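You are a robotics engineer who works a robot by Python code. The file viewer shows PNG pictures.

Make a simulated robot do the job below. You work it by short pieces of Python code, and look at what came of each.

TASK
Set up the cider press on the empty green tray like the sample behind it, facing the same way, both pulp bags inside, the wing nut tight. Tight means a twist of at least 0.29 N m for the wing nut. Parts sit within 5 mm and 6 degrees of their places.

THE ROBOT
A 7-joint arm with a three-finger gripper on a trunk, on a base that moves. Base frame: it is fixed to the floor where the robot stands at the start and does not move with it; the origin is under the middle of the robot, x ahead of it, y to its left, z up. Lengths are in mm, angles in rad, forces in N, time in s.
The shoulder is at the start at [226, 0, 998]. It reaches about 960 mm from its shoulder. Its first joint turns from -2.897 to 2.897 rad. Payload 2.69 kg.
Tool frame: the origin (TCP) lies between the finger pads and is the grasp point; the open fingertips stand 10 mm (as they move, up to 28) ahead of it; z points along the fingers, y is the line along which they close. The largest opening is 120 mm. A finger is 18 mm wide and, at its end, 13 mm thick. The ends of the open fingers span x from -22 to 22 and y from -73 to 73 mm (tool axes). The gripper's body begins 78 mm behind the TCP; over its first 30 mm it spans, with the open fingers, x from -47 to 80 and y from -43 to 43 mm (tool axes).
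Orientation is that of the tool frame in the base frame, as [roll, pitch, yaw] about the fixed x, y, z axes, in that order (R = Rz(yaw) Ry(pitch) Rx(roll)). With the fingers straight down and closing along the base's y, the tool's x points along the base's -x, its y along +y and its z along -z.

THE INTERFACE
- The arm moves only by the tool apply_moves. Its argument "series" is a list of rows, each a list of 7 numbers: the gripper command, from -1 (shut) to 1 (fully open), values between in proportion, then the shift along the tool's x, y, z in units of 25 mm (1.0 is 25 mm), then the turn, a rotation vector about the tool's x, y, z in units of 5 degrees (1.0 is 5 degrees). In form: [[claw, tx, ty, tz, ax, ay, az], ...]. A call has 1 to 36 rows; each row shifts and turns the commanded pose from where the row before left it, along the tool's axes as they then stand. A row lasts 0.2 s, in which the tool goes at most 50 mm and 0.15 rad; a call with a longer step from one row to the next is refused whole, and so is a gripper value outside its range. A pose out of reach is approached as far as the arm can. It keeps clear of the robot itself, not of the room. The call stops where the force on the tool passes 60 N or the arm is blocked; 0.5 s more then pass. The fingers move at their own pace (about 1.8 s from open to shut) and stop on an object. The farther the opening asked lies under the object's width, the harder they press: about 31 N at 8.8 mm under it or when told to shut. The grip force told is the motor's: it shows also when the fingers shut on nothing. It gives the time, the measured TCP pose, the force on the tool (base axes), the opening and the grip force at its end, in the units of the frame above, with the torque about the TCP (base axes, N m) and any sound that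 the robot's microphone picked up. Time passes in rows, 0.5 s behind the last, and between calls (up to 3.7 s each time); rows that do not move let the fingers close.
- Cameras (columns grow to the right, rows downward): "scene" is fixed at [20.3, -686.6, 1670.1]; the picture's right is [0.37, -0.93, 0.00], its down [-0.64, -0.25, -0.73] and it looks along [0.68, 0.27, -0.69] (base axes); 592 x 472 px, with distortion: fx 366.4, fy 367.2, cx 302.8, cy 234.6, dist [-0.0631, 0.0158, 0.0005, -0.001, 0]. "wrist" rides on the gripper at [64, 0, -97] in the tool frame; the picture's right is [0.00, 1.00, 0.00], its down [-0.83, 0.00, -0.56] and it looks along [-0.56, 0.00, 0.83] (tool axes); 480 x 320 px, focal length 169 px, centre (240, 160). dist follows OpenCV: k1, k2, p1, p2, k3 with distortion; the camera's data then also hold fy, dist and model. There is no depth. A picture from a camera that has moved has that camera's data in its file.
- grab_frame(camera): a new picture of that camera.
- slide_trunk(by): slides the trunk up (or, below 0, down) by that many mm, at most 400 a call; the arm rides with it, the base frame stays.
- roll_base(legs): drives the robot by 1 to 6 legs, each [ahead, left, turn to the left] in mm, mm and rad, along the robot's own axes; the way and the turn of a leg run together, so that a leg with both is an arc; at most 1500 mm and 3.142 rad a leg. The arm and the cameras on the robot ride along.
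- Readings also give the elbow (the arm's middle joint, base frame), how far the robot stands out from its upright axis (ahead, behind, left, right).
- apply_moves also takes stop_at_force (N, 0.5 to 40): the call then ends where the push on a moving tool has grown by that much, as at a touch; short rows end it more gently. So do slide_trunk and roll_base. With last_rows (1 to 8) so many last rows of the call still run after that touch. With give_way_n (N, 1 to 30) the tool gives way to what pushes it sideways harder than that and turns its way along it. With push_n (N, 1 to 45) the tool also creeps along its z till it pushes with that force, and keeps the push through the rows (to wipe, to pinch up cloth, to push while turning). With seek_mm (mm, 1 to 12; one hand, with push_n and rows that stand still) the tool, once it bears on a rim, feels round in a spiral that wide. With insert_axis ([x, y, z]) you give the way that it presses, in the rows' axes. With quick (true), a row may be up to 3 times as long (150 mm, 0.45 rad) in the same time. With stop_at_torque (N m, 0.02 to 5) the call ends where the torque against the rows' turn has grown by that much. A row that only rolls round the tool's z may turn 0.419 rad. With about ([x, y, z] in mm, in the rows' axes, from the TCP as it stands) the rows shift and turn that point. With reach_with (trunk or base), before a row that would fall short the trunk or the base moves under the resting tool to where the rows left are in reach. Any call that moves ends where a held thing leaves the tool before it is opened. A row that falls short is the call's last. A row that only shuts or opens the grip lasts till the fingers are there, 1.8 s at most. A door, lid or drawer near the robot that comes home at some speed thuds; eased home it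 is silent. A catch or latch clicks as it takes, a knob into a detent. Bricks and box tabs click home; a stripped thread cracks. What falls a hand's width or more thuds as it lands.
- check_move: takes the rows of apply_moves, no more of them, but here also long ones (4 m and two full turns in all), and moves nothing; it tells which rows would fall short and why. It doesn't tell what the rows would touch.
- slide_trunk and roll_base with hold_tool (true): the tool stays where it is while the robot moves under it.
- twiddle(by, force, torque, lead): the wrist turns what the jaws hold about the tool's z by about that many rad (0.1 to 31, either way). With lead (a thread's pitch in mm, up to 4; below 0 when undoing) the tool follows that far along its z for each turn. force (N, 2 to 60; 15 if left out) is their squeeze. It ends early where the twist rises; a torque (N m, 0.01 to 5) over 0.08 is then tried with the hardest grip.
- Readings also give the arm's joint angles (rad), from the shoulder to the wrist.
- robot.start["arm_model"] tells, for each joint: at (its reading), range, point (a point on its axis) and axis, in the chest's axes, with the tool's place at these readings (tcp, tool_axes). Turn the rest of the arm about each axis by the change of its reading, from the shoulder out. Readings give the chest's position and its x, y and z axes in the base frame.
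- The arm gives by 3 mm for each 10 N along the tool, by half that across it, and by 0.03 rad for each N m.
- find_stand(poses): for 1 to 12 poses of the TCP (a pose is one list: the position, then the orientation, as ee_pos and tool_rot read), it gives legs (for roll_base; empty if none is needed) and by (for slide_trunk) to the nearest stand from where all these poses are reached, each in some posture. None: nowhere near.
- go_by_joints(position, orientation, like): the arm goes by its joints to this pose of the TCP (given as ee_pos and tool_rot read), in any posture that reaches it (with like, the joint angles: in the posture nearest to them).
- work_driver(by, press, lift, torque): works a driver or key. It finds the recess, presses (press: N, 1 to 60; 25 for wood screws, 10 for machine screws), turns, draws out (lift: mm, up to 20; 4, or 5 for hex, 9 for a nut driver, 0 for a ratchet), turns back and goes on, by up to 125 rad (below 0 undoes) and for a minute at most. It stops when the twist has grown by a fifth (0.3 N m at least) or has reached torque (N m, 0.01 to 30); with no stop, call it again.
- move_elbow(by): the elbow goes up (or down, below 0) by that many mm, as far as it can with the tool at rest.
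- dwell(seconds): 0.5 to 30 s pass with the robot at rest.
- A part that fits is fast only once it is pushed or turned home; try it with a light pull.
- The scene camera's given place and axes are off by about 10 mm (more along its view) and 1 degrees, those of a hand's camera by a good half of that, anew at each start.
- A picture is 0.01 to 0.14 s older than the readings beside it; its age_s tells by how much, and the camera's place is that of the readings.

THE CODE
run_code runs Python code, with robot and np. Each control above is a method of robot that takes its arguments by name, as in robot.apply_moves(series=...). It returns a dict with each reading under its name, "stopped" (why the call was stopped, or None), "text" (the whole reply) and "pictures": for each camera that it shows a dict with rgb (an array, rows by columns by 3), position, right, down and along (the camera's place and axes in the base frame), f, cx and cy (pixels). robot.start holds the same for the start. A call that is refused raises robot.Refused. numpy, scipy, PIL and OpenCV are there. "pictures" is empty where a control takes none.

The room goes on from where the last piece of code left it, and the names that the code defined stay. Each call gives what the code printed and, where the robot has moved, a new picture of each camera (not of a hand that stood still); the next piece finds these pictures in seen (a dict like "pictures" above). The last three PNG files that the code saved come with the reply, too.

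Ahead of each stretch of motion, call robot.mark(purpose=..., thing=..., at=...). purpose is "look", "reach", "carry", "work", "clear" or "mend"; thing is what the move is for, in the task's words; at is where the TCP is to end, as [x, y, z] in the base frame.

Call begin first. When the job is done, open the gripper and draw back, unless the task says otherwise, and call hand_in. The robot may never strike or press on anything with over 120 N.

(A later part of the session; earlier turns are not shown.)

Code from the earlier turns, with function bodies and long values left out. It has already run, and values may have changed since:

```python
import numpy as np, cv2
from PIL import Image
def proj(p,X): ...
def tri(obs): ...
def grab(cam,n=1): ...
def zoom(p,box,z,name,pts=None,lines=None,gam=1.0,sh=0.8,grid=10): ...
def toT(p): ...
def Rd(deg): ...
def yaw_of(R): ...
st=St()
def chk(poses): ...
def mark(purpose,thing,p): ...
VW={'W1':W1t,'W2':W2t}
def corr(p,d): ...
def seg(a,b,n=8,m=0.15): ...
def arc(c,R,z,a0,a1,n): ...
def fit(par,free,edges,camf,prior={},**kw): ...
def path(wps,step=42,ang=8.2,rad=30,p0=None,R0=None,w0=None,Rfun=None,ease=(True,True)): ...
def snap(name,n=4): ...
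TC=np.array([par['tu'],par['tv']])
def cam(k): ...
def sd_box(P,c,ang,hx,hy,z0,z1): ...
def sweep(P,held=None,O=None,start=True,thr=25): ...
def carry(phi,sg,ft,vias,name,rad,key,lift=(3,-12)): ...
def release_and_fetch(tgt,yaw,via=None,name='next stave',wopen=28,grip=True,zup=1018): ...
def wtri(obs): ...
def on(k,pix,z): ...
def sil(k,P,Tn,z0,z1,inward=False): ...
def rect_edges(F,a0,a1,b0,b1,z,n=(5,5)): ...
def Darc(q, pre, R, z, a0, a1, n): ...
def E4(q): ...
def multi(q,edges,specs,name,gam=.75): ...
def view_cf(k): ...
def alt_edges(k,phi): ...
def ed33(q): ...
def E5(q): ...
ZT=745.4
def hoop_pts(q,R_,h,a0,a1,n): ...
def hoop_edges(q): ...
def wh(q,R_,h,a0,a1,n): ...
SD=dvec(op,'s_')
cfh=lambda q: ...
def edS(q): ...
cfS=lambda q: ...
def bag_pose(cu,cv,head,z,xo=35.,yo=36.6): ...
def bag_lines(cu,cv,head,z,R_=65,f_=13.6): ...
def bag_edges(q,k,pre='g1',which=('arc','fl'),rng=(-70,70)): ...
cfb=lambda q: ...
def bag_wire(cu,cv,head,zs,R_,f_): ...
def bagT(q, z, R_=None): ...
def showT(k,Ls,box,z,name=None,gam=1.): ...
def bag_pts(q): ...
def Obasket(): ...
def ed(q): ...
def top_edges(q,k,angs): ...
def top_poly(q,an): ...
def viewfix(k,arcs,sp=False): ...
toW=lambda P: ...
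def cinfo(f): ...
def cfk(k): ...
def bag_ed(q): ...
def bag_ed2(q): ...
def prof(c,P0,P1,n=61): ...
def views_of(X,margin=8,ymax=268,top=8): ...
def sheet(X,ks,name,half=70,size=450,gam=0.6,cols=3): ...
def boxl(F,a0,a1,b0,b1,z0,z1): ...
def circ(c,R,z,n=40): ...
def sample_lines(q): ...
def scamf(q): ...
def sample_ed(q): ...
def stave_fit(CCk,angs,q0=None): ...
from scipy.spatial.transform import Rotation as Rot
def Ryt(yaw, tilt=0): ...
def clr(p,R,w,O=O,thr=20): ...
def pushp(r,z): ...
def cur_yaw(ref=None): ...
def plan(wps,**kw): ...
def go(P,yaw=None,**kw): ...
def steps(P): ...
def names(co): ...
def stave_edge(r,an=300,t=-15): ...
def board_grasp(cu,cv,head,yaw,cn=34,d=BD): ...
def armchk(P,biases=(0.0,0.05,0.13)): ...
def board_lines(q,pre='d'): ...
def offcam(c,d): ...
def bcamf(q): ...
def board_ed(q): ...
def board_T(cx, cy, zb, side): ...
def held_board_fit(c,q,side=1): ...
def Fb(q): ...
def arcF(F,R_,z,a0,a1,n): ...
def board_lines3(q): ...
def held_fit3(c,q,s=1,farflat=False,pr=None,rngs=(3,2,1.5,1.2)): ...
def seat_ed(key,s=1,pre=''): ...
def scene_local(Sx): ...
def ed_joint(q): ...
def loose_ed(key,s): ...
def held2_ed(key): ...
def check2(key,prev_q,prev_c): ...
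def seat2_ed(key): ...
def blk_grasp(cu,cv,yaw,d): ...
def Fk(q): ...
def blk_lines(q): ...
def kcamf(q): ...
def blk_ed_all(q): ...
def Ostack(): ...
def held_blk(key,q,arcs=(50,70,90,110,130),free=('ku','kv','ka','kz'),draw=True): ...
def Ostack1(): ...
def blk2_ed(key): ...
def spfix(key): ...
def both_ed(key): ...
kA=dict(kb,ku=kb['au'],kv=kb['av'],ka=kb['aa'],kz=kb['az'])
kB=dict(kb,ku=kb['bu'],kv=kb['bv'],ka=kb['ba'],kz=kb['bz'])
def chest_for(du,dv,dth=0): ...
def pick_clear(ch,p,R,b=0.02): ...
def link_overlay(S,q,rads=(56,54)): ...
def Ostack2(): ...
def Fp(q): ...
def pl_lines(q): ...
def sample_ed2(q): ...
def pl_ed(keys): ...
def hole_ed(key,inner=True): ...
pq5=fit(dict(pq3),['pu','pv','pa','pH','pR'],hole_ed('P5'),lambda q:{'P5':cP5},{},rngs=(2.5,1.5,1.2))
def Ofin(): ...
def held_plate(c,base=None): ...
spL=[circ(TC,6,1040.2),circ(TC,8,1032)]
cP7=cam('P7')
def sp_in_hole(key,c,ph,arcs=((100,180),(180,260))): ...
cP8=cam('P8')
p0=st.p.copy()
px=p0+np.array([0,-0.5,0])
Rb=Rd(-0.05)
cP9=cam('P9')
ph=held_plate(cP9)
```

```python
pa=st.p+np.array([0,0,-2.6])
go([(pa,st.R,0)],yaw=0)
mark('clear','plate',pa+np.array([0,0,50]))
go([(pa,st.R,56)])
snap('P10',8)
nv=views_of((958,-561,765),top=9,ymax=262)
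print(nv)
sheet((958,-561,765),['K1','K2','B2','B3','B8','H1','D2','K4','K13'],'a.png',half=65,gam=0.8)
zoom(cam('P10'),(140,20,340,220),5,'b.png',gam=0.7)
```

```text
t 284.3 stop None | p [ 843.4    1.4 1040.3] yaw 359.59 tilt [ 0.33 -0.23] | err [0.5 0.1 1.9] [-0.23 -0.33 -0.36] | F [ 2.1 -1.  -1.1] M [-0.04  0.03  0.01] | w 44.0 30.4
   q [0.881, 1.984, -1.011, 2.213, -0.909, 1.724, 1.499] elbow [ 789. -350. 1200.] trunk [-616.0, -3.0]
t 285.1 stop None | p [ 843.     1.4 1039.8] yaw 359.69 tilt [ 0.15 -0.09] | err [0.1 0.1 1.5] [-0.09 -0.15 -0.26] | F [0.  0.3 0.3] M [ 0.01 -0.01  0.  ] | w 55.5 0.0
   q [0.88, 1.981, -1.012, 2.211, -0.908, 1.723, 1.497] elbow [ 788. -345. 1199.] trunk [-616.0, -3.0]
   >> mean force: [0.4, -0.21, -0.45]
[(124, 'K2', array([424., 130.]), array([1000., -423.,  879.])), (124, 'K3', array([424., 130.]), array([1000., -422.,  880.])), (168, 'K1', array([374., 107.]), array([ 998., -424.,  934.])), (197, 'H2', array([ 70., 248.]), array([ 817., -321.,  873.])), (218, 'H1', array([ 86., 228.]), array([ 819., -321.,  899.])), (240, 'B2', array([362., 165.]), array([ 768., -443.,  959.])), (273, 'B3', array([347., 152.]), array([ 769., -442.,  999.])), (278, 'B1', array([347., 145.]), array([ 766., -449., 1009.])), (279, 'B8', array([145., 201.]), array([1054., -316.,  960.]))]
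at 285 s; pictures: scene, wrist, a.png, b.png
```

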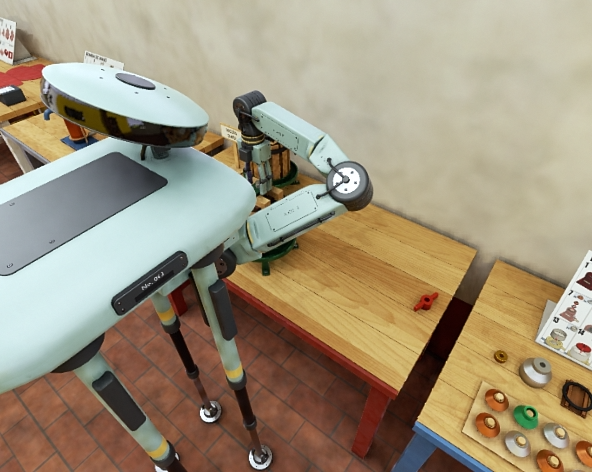

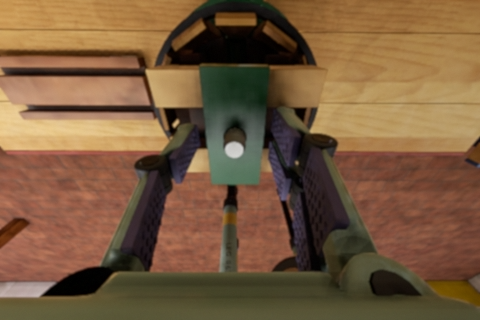

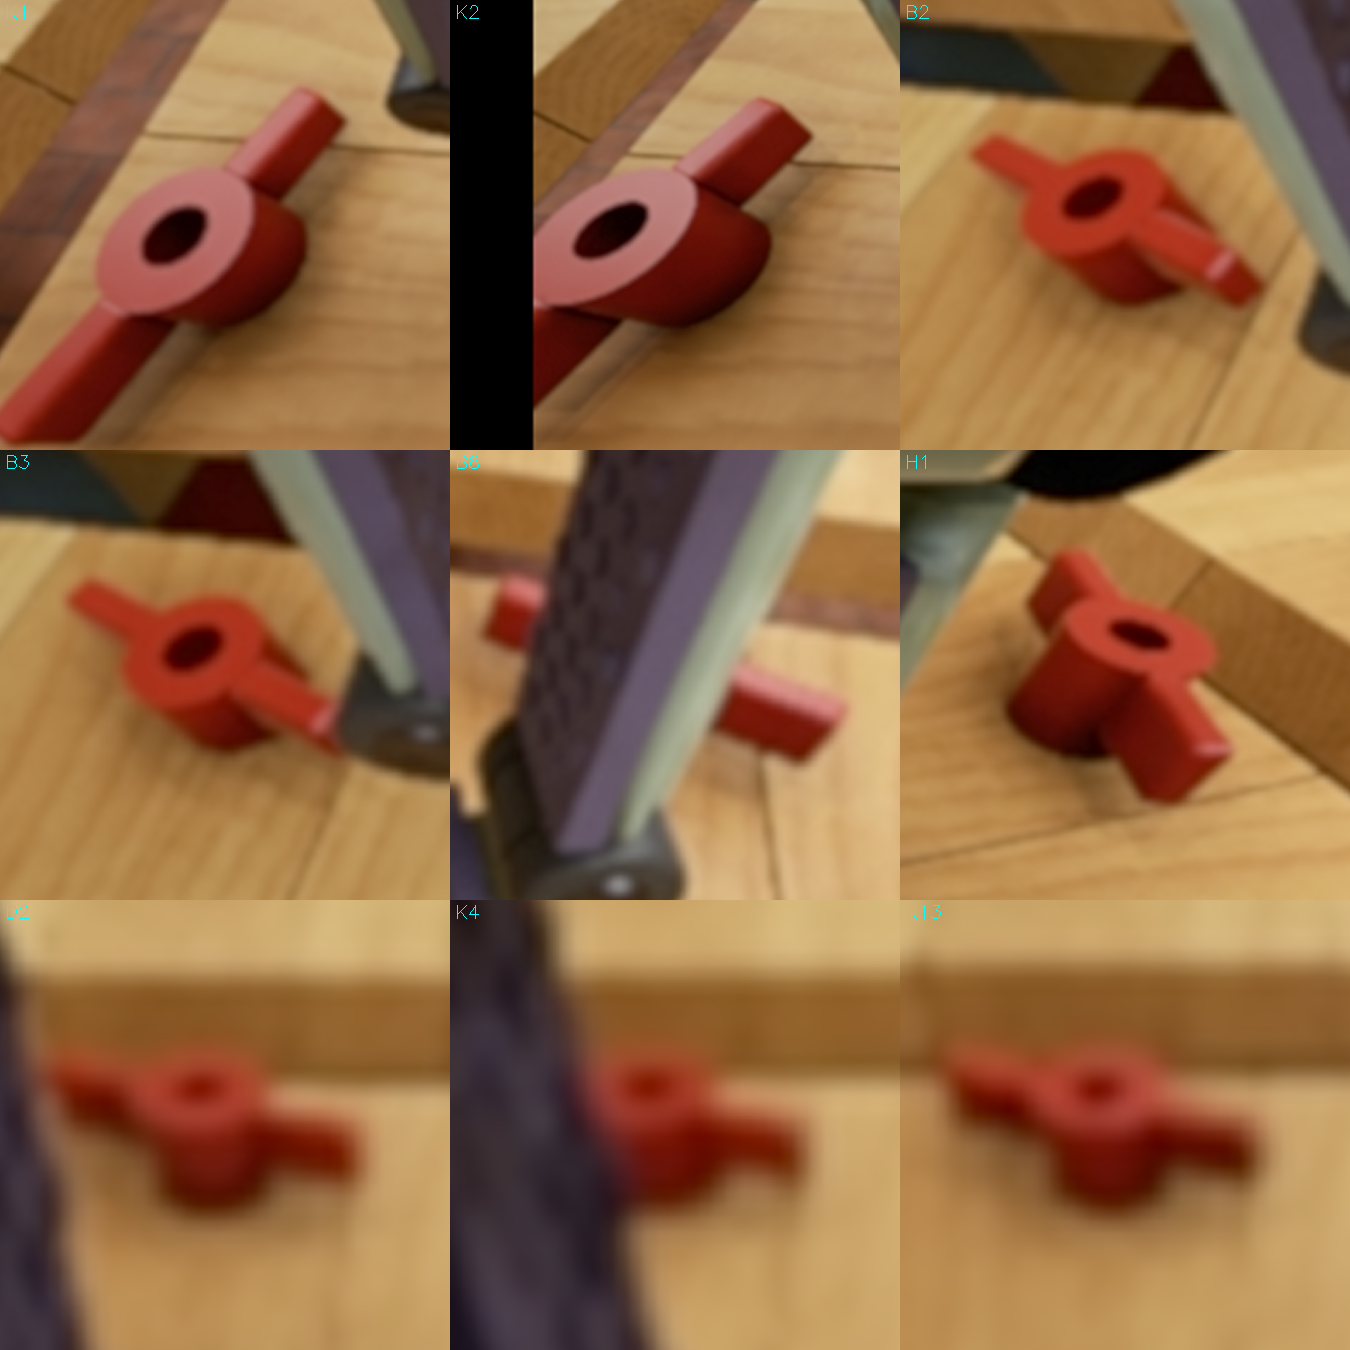

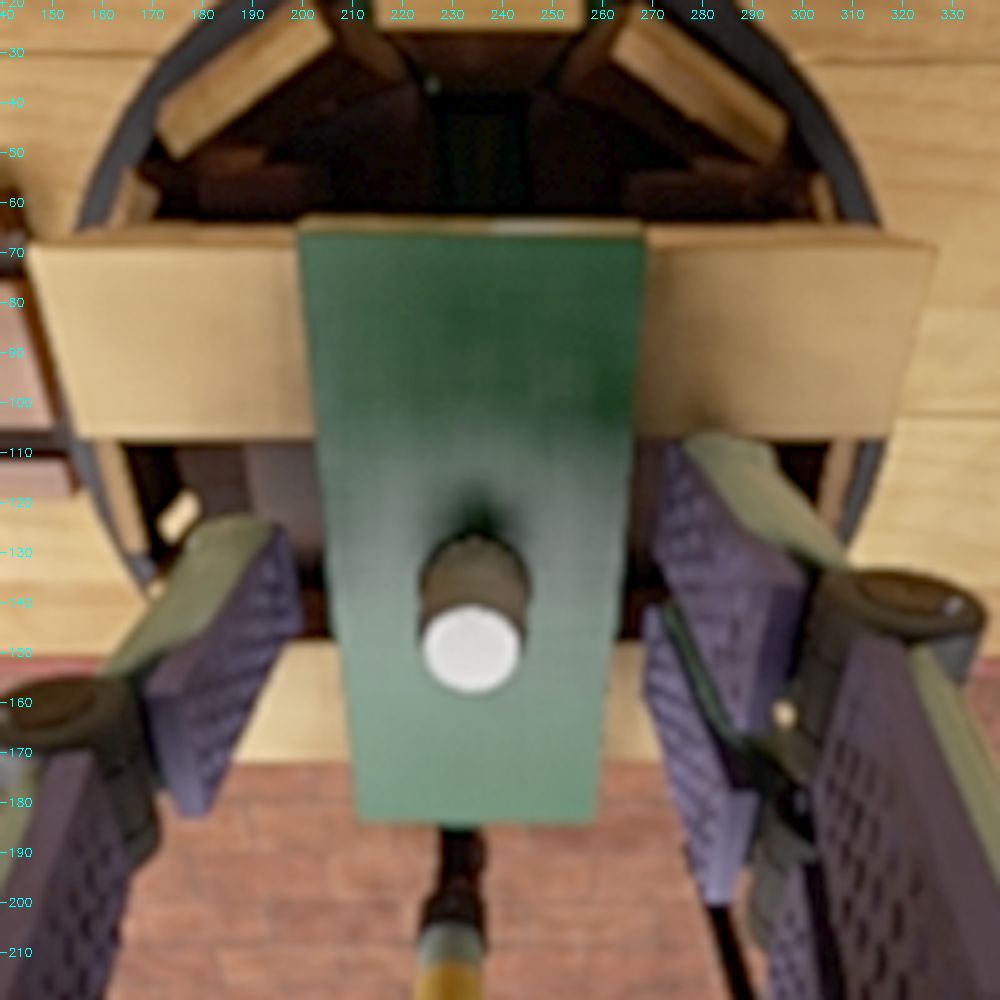

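```python
NC={k:cam(k) for k in ['K1','K2','H1','B2']}
X,res=tri([(NC['K1'],(389,104)),(NC['K2'],(449,127))]) if False else (None,None)
nq=dict(nu=958,nv=-561,na=-15,nz=ZT,nH=33,nR=17.5,nr=7.5,wL=50,wT=5,w0=14,w1=32,np_=0,nr_=0)
def Fn(q):
    Rm=Rot.from_euler('z',q['na'],degrees=True).as_matrix()@Rot.from_euler('yx',[q['np_'],q['nr_']],degrees=True).as_matrix()
    o=np.array([q['nu'],q['nv'],q['nz']])
    return lambda a,b,z:o+Rm@np.array([a,b,z])
def nut_lines(q):
    F=Fn(q); L=[arcF(F,q['nR'],z,0,360,36)[0] for z in (0,q['nH'])]+[arcF(F,q['nr'],q['nH'],0,360,24)[0]]
    for s_ in (1,-1): L+=boxl(F,s_*q['nR'],s_*q['wL'],-q['wT'],q['wT'],q['w0'],q['w1'])
    return L
def nut_sheet(q,cs,name,half=70):
    ims=[]
    for k,c in cs.items():
        X=np.array([q['nu'],q['nv'],q['nz']+20]); uv=proj(c,[X])[0]; d=(X-c['position'])@c['along']; r_=int(half*c['f']/d)
        x0=int(np.clip(uv[0]-r_,0,480-2*r_)); y0=int(np.clip(uv[1]-r_,0,320-2*r_))
        zoom(c,(x0,y0,x0+2*r_,y0+2*r_),600/(2*r_),'t.png',lines=nut_lines(q),gam=0.8)
        ims.append(cv2.resize(np.array(Image.open('t.png')),(600,600)))
    while len(ims)%2: ims.append(np.zeros_like(ims[0]))
    Image.fromarray(np.vstack([np.hstack(ims[i:i+2]) for i in range(0,len(ims),2)])).save(name)
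print(tri([(NC['K1'],(389,104)),(NC['K2'],(449,127)),(NC['B2'],(369,171))]))
nut_sheet(nq,NC,'a.png')
```

```text
(array([ 964.026, -564.927,  774.561]), [0.6, 0.3, 0.8])
at 285 s; pictures: t.png, a.png
```

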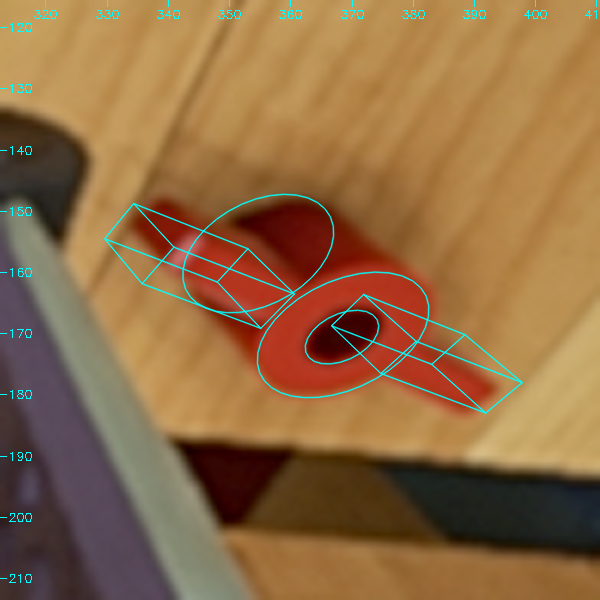

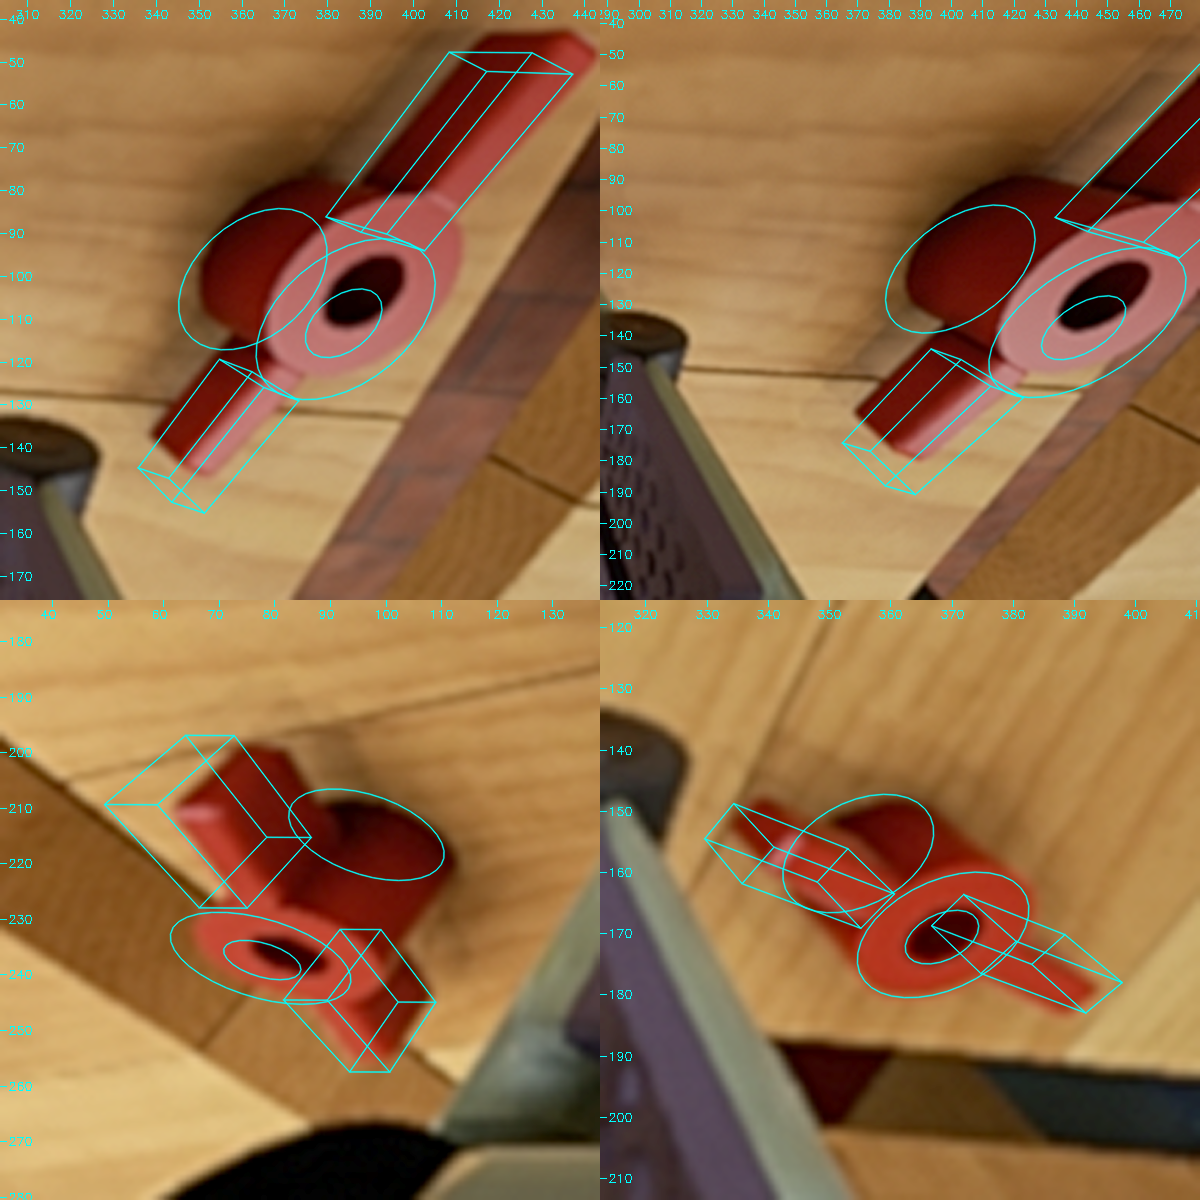

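```python
def ncamf(q): return {k:offcam(c,[q.get(k+'x',0),q.get(k+'y',0),q.get(k+'z',0)]) for k,c in NC.items()}
def nut_ed(q):
    F=Fn(q); E=[]; H=q['nH']
    for k,c in NC.items():
        az=np.degrees(np.arctan2(*(c['position'][:2]-np.array([q['nu'],q['nv']]))[::-1]))-q['na']
        E.append((k,'hole',arcF(F,q['nr'],H,0,340,12),{}))
        if k!='K2': E.append((k,'topfar',arcF(F,q['nR'],H,225,315,8),{}))
        if k in('K1','K2'):
            E.append((k,'topnear',arcF(F,q['nR'],H,40,140,8),{})); E.append((k,'bot',arcF(F,q['nR'],0,85,150,6),{}))
            E.append((k,'wend',seg(F(-q['wL'],q['wT'],q['w0']+3),F(-q['wL'],q['wT'],q['w1']-3),4,0.1),{}))
            E.append((k,'wbot',seg(F(-q['wL']+3,q['wT'],q['w0']),F(-26,q['wT'],q['w0']),5,0.1),{}))
            E.append((k,'wtop',seg(F(-q['wL']+3,-q['wT'],q['w1']),F(-20,-q['wT'],q['w1']),5,0.1),{}))
        if k=='K1':
            E.append((k,'wbot2',seg(F(q['wL']-3,q['wT'],q['w0']),F(26,q['wT'],q['w0']),5,0.1),{})); E.append((k,'wtop2',seg(F(q['wL']-3,-q['wT'],q['w1']),F(22,-q['wT'],q['w1']),5,0.1),{}))
        if k in('H1','B2'):
            E.append((k,'bot',arcF(F,q['nR'],0,75,120,6),{}))
            E.append((k,'wtop',seg(F(-q['wL']+3,-q['wT'],q['w1']),F(-22,-q['wT'],q['w1']),5,0.1),{})); E.append((k,'wbot',seg(F(-q['wL']+3,q['wT'],q['w0']),F(-30,q['wT'],q['w0']),5,0.1),{}))
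    return E
nq.update(nu=964,nv=-565,nH=30,na=-17,wL=46,w0=12,w1=29,wT=4,nR=18,nr=7.5)
pr={k+x_:(0,0.8) for k in NC for x_ in 'xyz'}
for k_ in pr: nq[k_]=0.
nq1=fit(dict(nq),['nu','nv','na','nH','nR','nr','wL','wT','w0','w1']+list(pr),nut_ed,ncamf,pr,rngs=(3,2.5,2,1.5,1.2),iters=5)
nut_sheet(nq1,ncamf(nq1),'a.png')
```

```text
nu=963.79(0.51)  nv=-563.78(0.66)  na=-19.60(0.13)  nH=29.60(0.16)  nR=18.95(0.09)  nr=8.27(0.07)  wL=48.70(0.19)  wT=5.78(0.18)  w0=11.50(0.24)  w1=27.99(0.24)  K1x=-0.26(0.54)  K1y=0.56(0.59)  K1z=-0.39(0.61)  K2x=-0.33(0.54)  K2y=0.37(0.58)  K2z=-0.26(0.47)  H1x=0.15(0.58)  H1y=-0.57(0.76)  H1z=1.58(0.54)  B2x=0.48(0.78)  B2y=-0.37(0.62)  B2z=1.44(0.84)
edges 25 off: []
at 285 s; pictures: t.png, a.png
```

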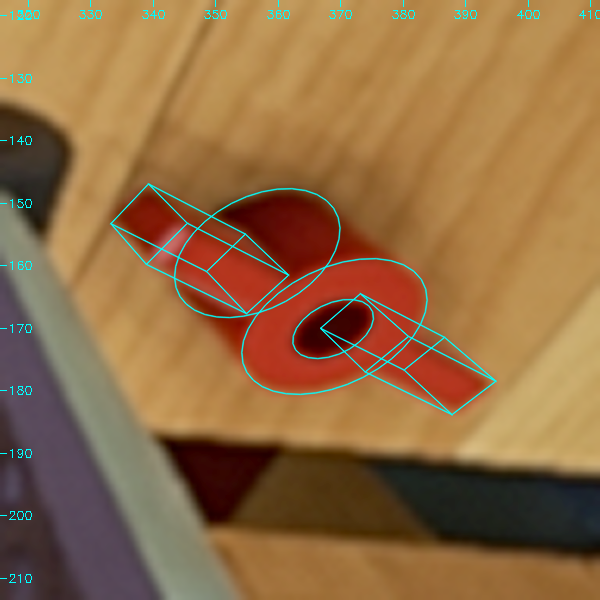

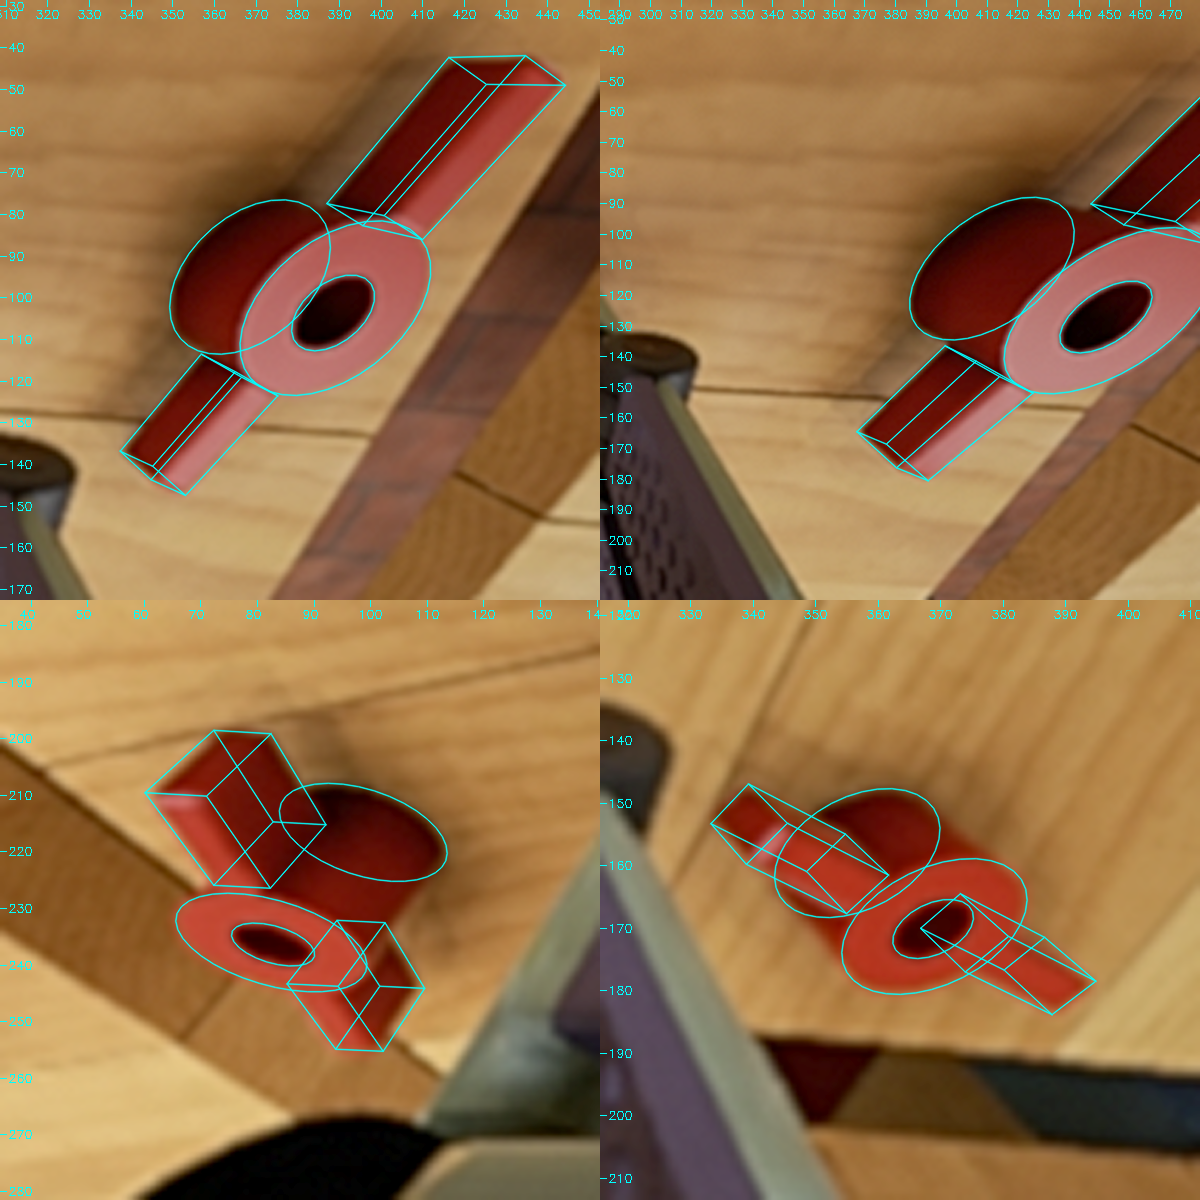

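```python
def unwrap_sp(c,R_=7.5,z0_=960,z1_=1041):
    az=np.degrees(np.arctan2(c['position'][1]-TC[1],c['position'][0]-TC[0]))
    th=np.radians(az+np.linspace(-70,70,200)); zs=np.arange(z1_,z0_,-0.1)
    T_,Z_=np.meshgrid(th,zs); X=np.stack([TC[0]+R_*np.cos(T_),TC[1]+R_*np.sin(T_),Z_],-1)
    uv=proj(c,X.reshape(-1,3)).astype(np.float32).reshape(*T_.shape,2)
    return cv2.remap(c['rgb'],uv[...,0],uv[...,1],cv2.INTER_CUBIC),zs
ims=[]
for k in ['W21','W23','B15','D2','W19','W17']:
    im,zs=unwrap_sp(cam(k)); im=(255*(im/255.)**0.7).astype(np.uint8)
    g_=im[100:,70:130].mean((1,2)); g_=g_-np.convolve(g_,np.ones(61)/61,'same'); g_=g_[40:-40]
    ps=np.arange(2,8,0.02); amp=[abs(np.sum(g_*np.exp(2j*np.pi*np.arange(len(g_))*0.1/p_))) for p_ in ps]
    print(k,'pitch',ps[np.argmax(amp)].round(2),round(max(amp)))
    for z in range(1040,960,-10): cv2.putText(im,str(z),(0,int((1041-z)*10)+4),0,0.4,(0,255,255),1)
    ims.append(im)
Image.fromarray(np.hstack(ims)).save('a.png')
cP10=spfix('P10')
def plate_edges(key,q):
    F=Fp(q); L=q['pL']; W=q['pW']; H=q['pH']; E=[]
    def A(n,a,b,m=6): E.append((key,n,seg(F(*a),F(*b),m,0.1),{}))
    for sg in (1,-1): A('a%d'%sg,(20,sg*W,H),(43,sg*W,H),6); A('b%d'%sg,(-43,sg*W,H),(-20,sg*W,H),6)
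    A('m',(-L,-W,H),(-L,W,H),6); A('p',(L,-W,H),(L,W,H),6)
    return E
pf=dict(pq5,pu=TC[0],pv=TC[1],pa=0,pz=1010,pL=47.8,pW=21.9)
pf=fit(pf,['pu','pv','pa','pz','pL','pW'],lambda q:plate_edges('P10',q),lambda q:{'P10':cP10},{'pL':(47.8,0.3),'pW':(21.9,0.3)},rngs=(2,1.5,1.2))
print('plate rel',pf['pu']-TC[0],pf['pv']-TC[1])
zoom(cP10,(140,20,340,220),5,'b.png',lines=pl_lines(pf)[1:2]+[circ(TC,6,1040.2)],gam=0.7)
```

```text
W21 pitch 4.02 5926
W23 pitch 4.0 6976
B15 pitch 4.22 631
D2 pitch 6.72 124
W19 pitch 3.96 4479
W17 pitch 3.98 5308
du=-0.21(0.26)  dv=0.75(0.07)  dz=-0.16(0.44)
edges 4 off: []
pu=844.47(0.33)  pv=1.48(0.06)  pa=-0.29(0.09)  pz=1010.88(0.70)  pL=47.83(0.28)  pW=21.83(0.14)
edges 6 off: []
plate rel 0.8074656469343608 -0.0908042668835023
at 285 s; pictures: a.png, b.png
```

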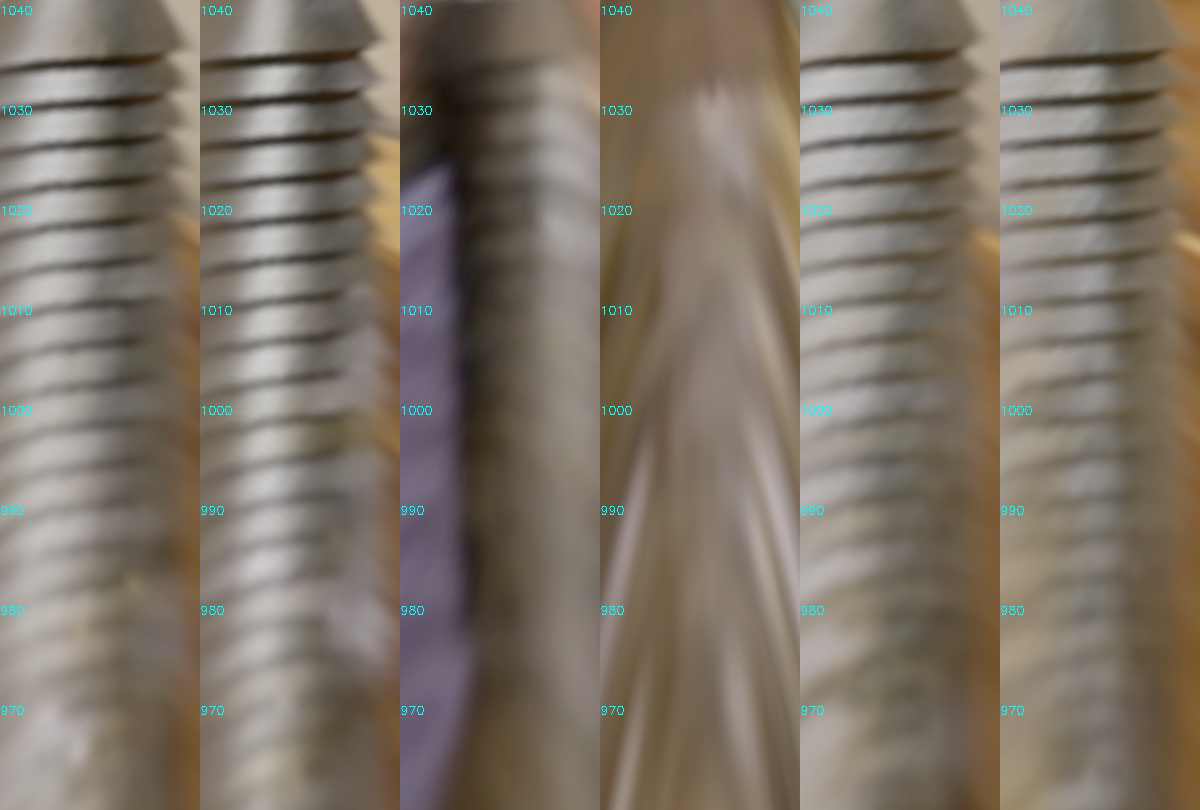

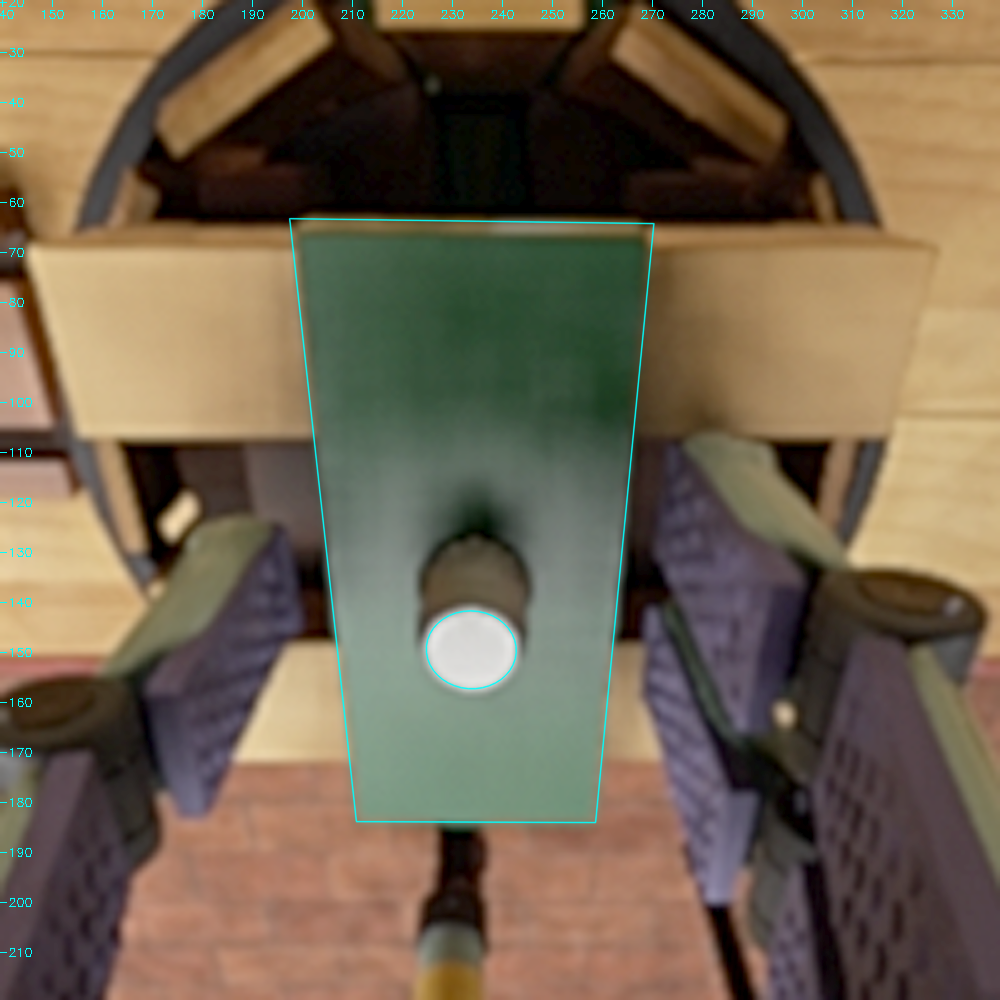

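```python
yn=nq1['na']+14
gn=np.array([nq1['nu'],nq1['nv']])
def Ofin2():
    O=Ofin(); O['plate']=lambda P:sd_box(P,np.array([TC[0],TC[1],0]),0,48,22,1010,1021); return O
p0=st.p.copy()
P=[(p0+np.array([0,0,14]),st.R,56),(p0+np.array([0,-1,40]),st.R,56)]
P+=path([(P[-1][0],cur_yaw(),56),(np.array([850,-30,1098.]),0,57),(np.array([890,-220,1060.]),-2,58),(np.array([gn[0],gn[1]+20,905.]),yn,60),(np.array([gn[0],gn[1],832.]),yn,60)],rad=40,ease=(False,True))
steps(P); sweep(P,None,Ofin2()); armchk(P+[(np.array([gn[0],gn[1],780]),Rd(yn),60)],(0.03,))
for p,R,w in P[:6]: print(p.round(0),round(yaw_of(R)),round(w))
chk(P+[(np.array([gn[0],gn[1],780]),Rd(yn),60)])
```

```text
rows 19 max step 40.6 max turn 0.4
clearance {'spindle': (16.8, 3), 'blk1': (6.1, 1), 'blk2': (6.1, 1), 'plate': (5.7, 1)}
bias 0.03 {'spindle': 188, 'basket': 166, 'sample': 353, 'rack': 349, 'blocks': 163} q [ 1.51  1.57 -1.62  1.37 -1.56  1.52 -0.06] elbow [ 614. -473. 1033.] err 0.0
[ 843.    1. 1052.] 360 56
[ 843.    0. 1078.] 360 56
[ 851.  -36. 1094.] 360 57
[ 859.  -75. 1089.] 360 57
[ 868. -114. 1081.] 359 57
[ 876. -153. 1073.] 359 58
every row is in reach
at 285 s; pictures: scene, wrist
```

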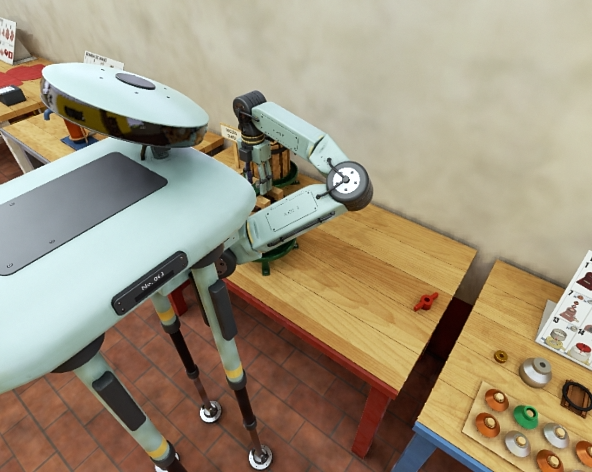

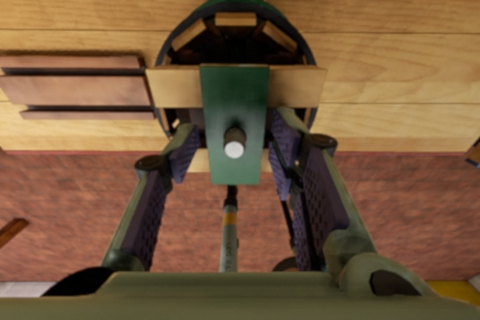

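```python
go(P[:2])
snap('P11',8)
mark('reach','wing nut',np.array([gn[0],gn[1],780]))
go(P[2:],yaw=yn)
snap('N1',8); cN1=cam('N1')
def nut_ed1(key,wings=True):
    def ed(q):
        F=Fn(q); H=q['nH']; E=[]
        E.append((key,'hole',arcF(F,q['nr'],H,0,340,16),{}))
        E.append((key,'topL',arcF(F,q['nR'],H,100,150,6),{'ch':[0,1,0]})); E.append((key,'topR',arcF(F,q['nR'],H,215,265,6),{'ch':[0,1,0]}))
        if wings:
            for s_ in (1,-1):
                for t_ in (1,-1): E.append((key,'w%d%d'%(s_,t_),seg(F(s_*25,t_*q['wT'],q['w1']-1),F(s_*45,t_*q['wT'],q['w1']-1),5,0.1),{'ch':[0,1,0]}))
        return E
    return ed
nq2=fit(dict(nq1),['nu','nv','na'],nut_ed1('N1'),lambda q:{'N1':cN1},{},rngs=(2.5,1.5,1.2))
zoom(cN1,(170,40,310,180),7,'a.png',lines=nut_lines(nq2),gam=0.8)
Sx=corr(toT(grab('scene',8)),SD); VW['S8']=Sx
zoom(Sx,(225,105,315,265),7,'c.png',gam=0.7)
```

```text
t 286.0 stop None | p [ 843.6    0.9 1079.1] yaw 359.67 tilt [ 0.25 -0.07] | err [0.7 0.5 0.7] [-0.07 -0.25 -0.28] | F [-0.3 -0.2  0.2] M [-0.04  0.06  0.02] | w 55.5 0.0
   q [0.88, 2.025, -0.948, 2.128, -0.846, 1.787, 1.473] elbow [ 780. -341. 1215.] trunk [-616.0, -3.0]
t 290.0 stop None | p [ 961.2 -565.6  834.7] yaw 354.17 tilt [ 0.42 -0.16] | err [-2.6 -1.8  2.7] [-0.16 -0.42 -0.23] | F [-0.  -0.7  0.2] M [ 0.03 -0.    0.01] | w 60.0 0.1
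   q [1.524, 1.625, -1.553, 1.374, -1.522, 1.59, -0.058] elbow [ 611. -471. 1057.] trunk [-616.0, -3.0]
nu=964.33(0.14)  nv=-566.13(0.08)  na=-19.96(0.13)
edges 7 off: ['N1/w1-1:-0.37']
at 290 s; pictures: scene, wrist, a.png, c.png
```

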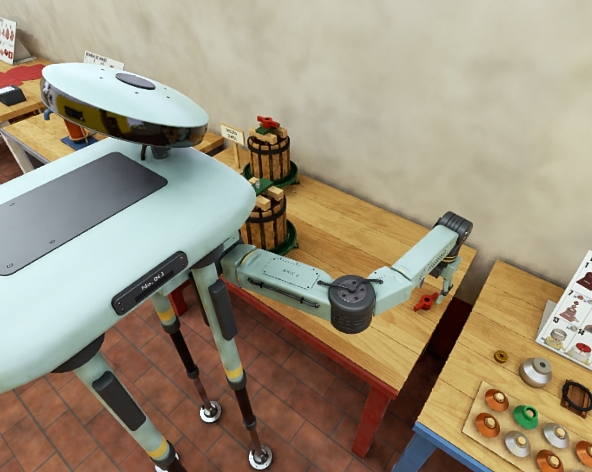

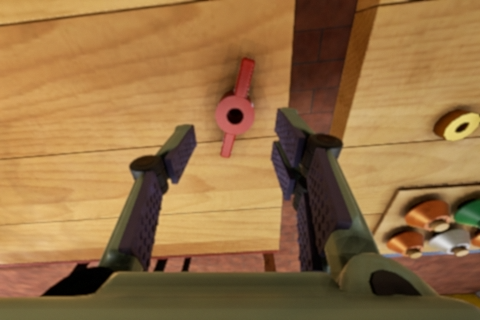

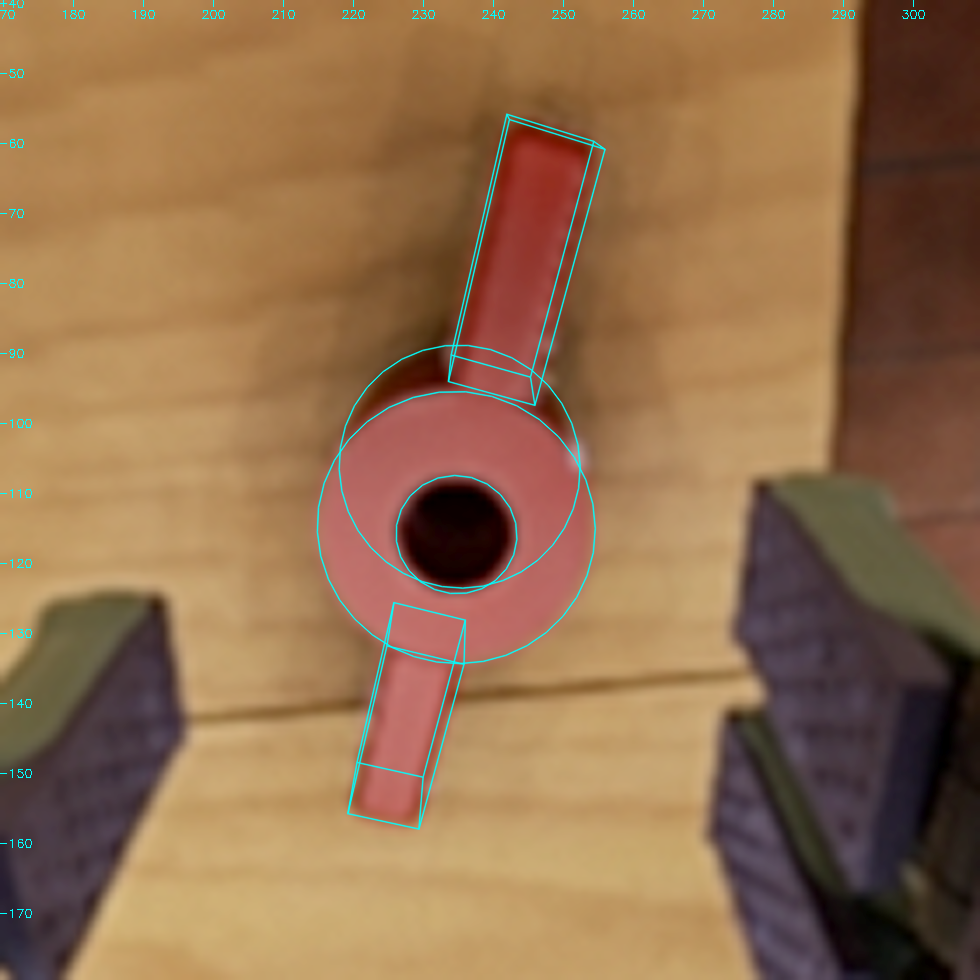

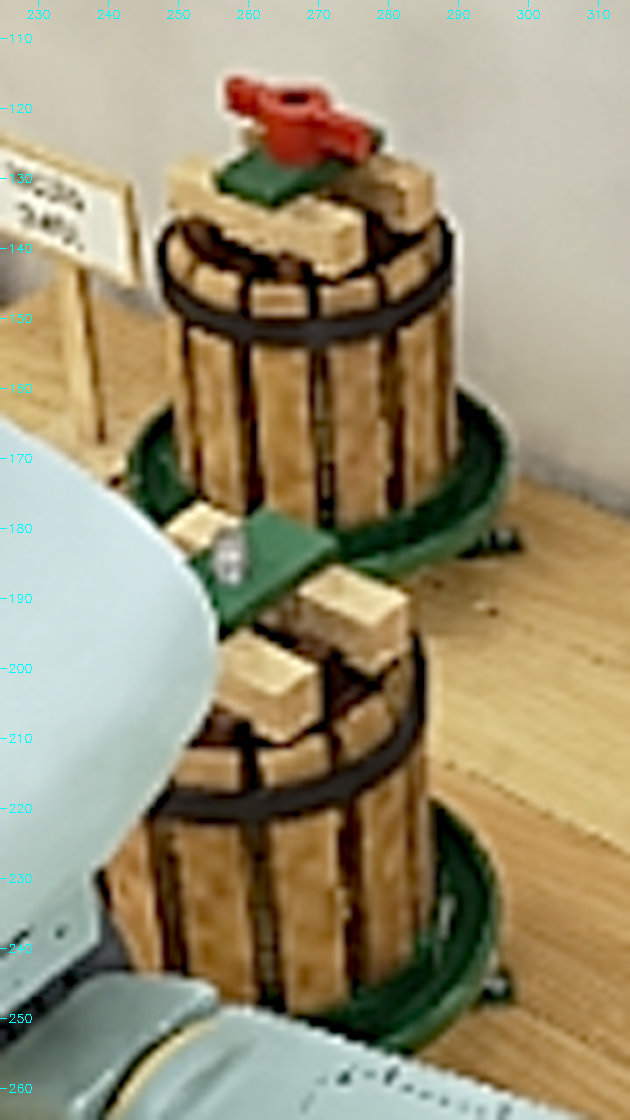

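```python
yn=nq2['na']+14; Rb=Rd(yn)
tg=np.array([nq2['nu']+0.6,nq2['nv']+1.2,780.4-2.7])
go([(np.array([tg[0],tg[1],z]),Rb,w) for z,w in [(808,56),(786,52),(tg[2],50),(tg[2],50)]],yaw=yn)
def nut_in_tool(key,q,wings=True,free=('nu','nv','na'),prior={}):
    c=cam(key)
    q=fit(dict(q),list(free),nut_ed1(key,wings),lambda q:{key:c},prior,rngs=(3,2,1.2))
    t_=c['tR'].T@(Fn(q)(0,0,q['nH'])-c['tp'])
    print('hub top in tool',t_.round(2),'alpha',round((q['na']-yaw_of(c['tR'])+90)%180-90,1))
    zoom(c,(160,50,320,220),6,'a.png',lines=nut_lines(q),gam=0.8)
    return q,t_
snap('N2',8)
nq3,tN=nut_in_tool('N2',nq2)
```

```text
t 291.8 stop None | p [ 962.7 -567.8  778.8] yaw 354.10 tilt [ 0.39 -0.01] | err [-2.2 -2.9  1.1] [-0.01 -0.39  0.06] | F [-0.1 -0.2 -0.3] M [ 0.    0.   -0.01] | w 50.1 0.1
   q [1.515, 1.555, -1.614, 1.358, -1.576, 1.518, -0.063] elbow [ 614. -474. 1032.] trunk [-616.0, -3.0]
nu=964.68(0.12)  nv=-566.13(0.07)  na=-20.08(0.10)
edges 7 off: ['N2/w1-1:0.70']
hub top in tool [ 1.74 -1.89  3.85] alpha -14.2
at 292 s; pictures: scene, wrist, a.png
```

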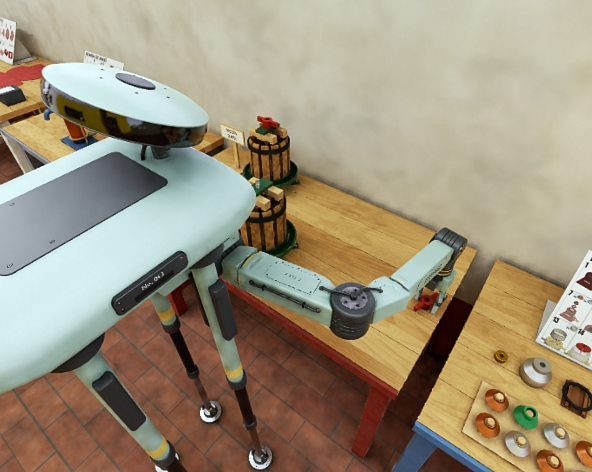

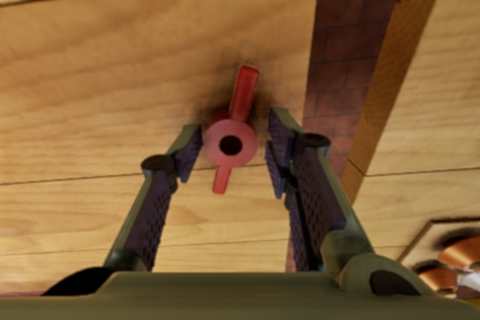

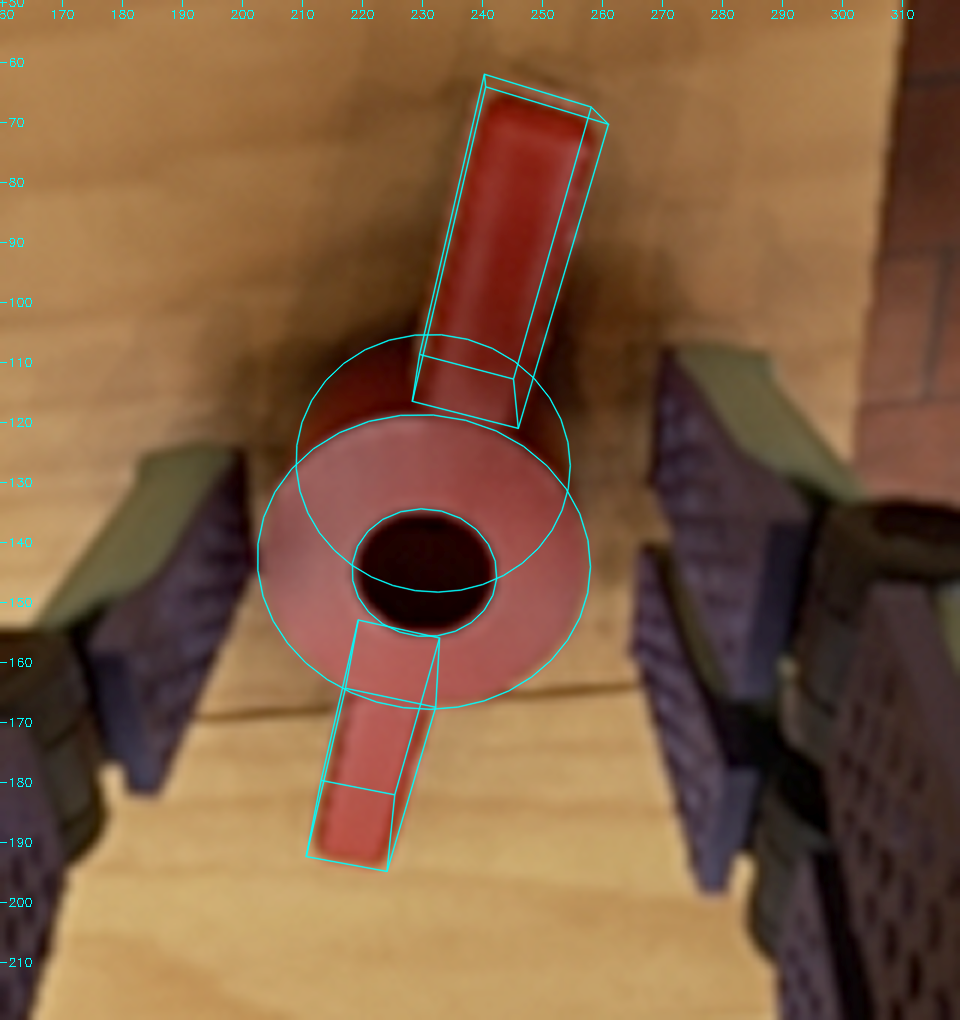

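```python
pa=st.p+st.R@np.array([1.6,-1.7,-0.8])
go([(pa,Rb,46),(pa,Rb,46),(pa,Rb,0)])
snap('N3',8)
nq4,tN=nut_in_tool('N3',nq3)
```

```text
t 293.0 stop None | p [ 965.2 -565.3  780. ] yaw 354.18 tilt [ 0.36 -0.04] | err [-1.5 -1.9  1.5] [-0.04 -0.36  0.14] | F [-0.2  0.4  1.1] M [-0.04  0.01  0.01] | w 37.0 31.1
   q [1.508, 1.557, -1.614, 1.358, -1.576, 1.52, -0.059] elbow [ 614. -471. 1030.] trunk [-616.0, -3.0]
   >> mean force: [0.03, 0.01, -0.03]
nu=964.55(0.12)  nv=-565.61(0.07)  na=-19.98(0.10)
edges 7 off: ['N3/topR:0.39', 'N3/w11:-0.34', 'N3/w1-1:0.41']
hub top in tool [-0.68  0.4   5.  ] alpha -14.2
at 293 s; pictures: scene, wrist, a.png
```

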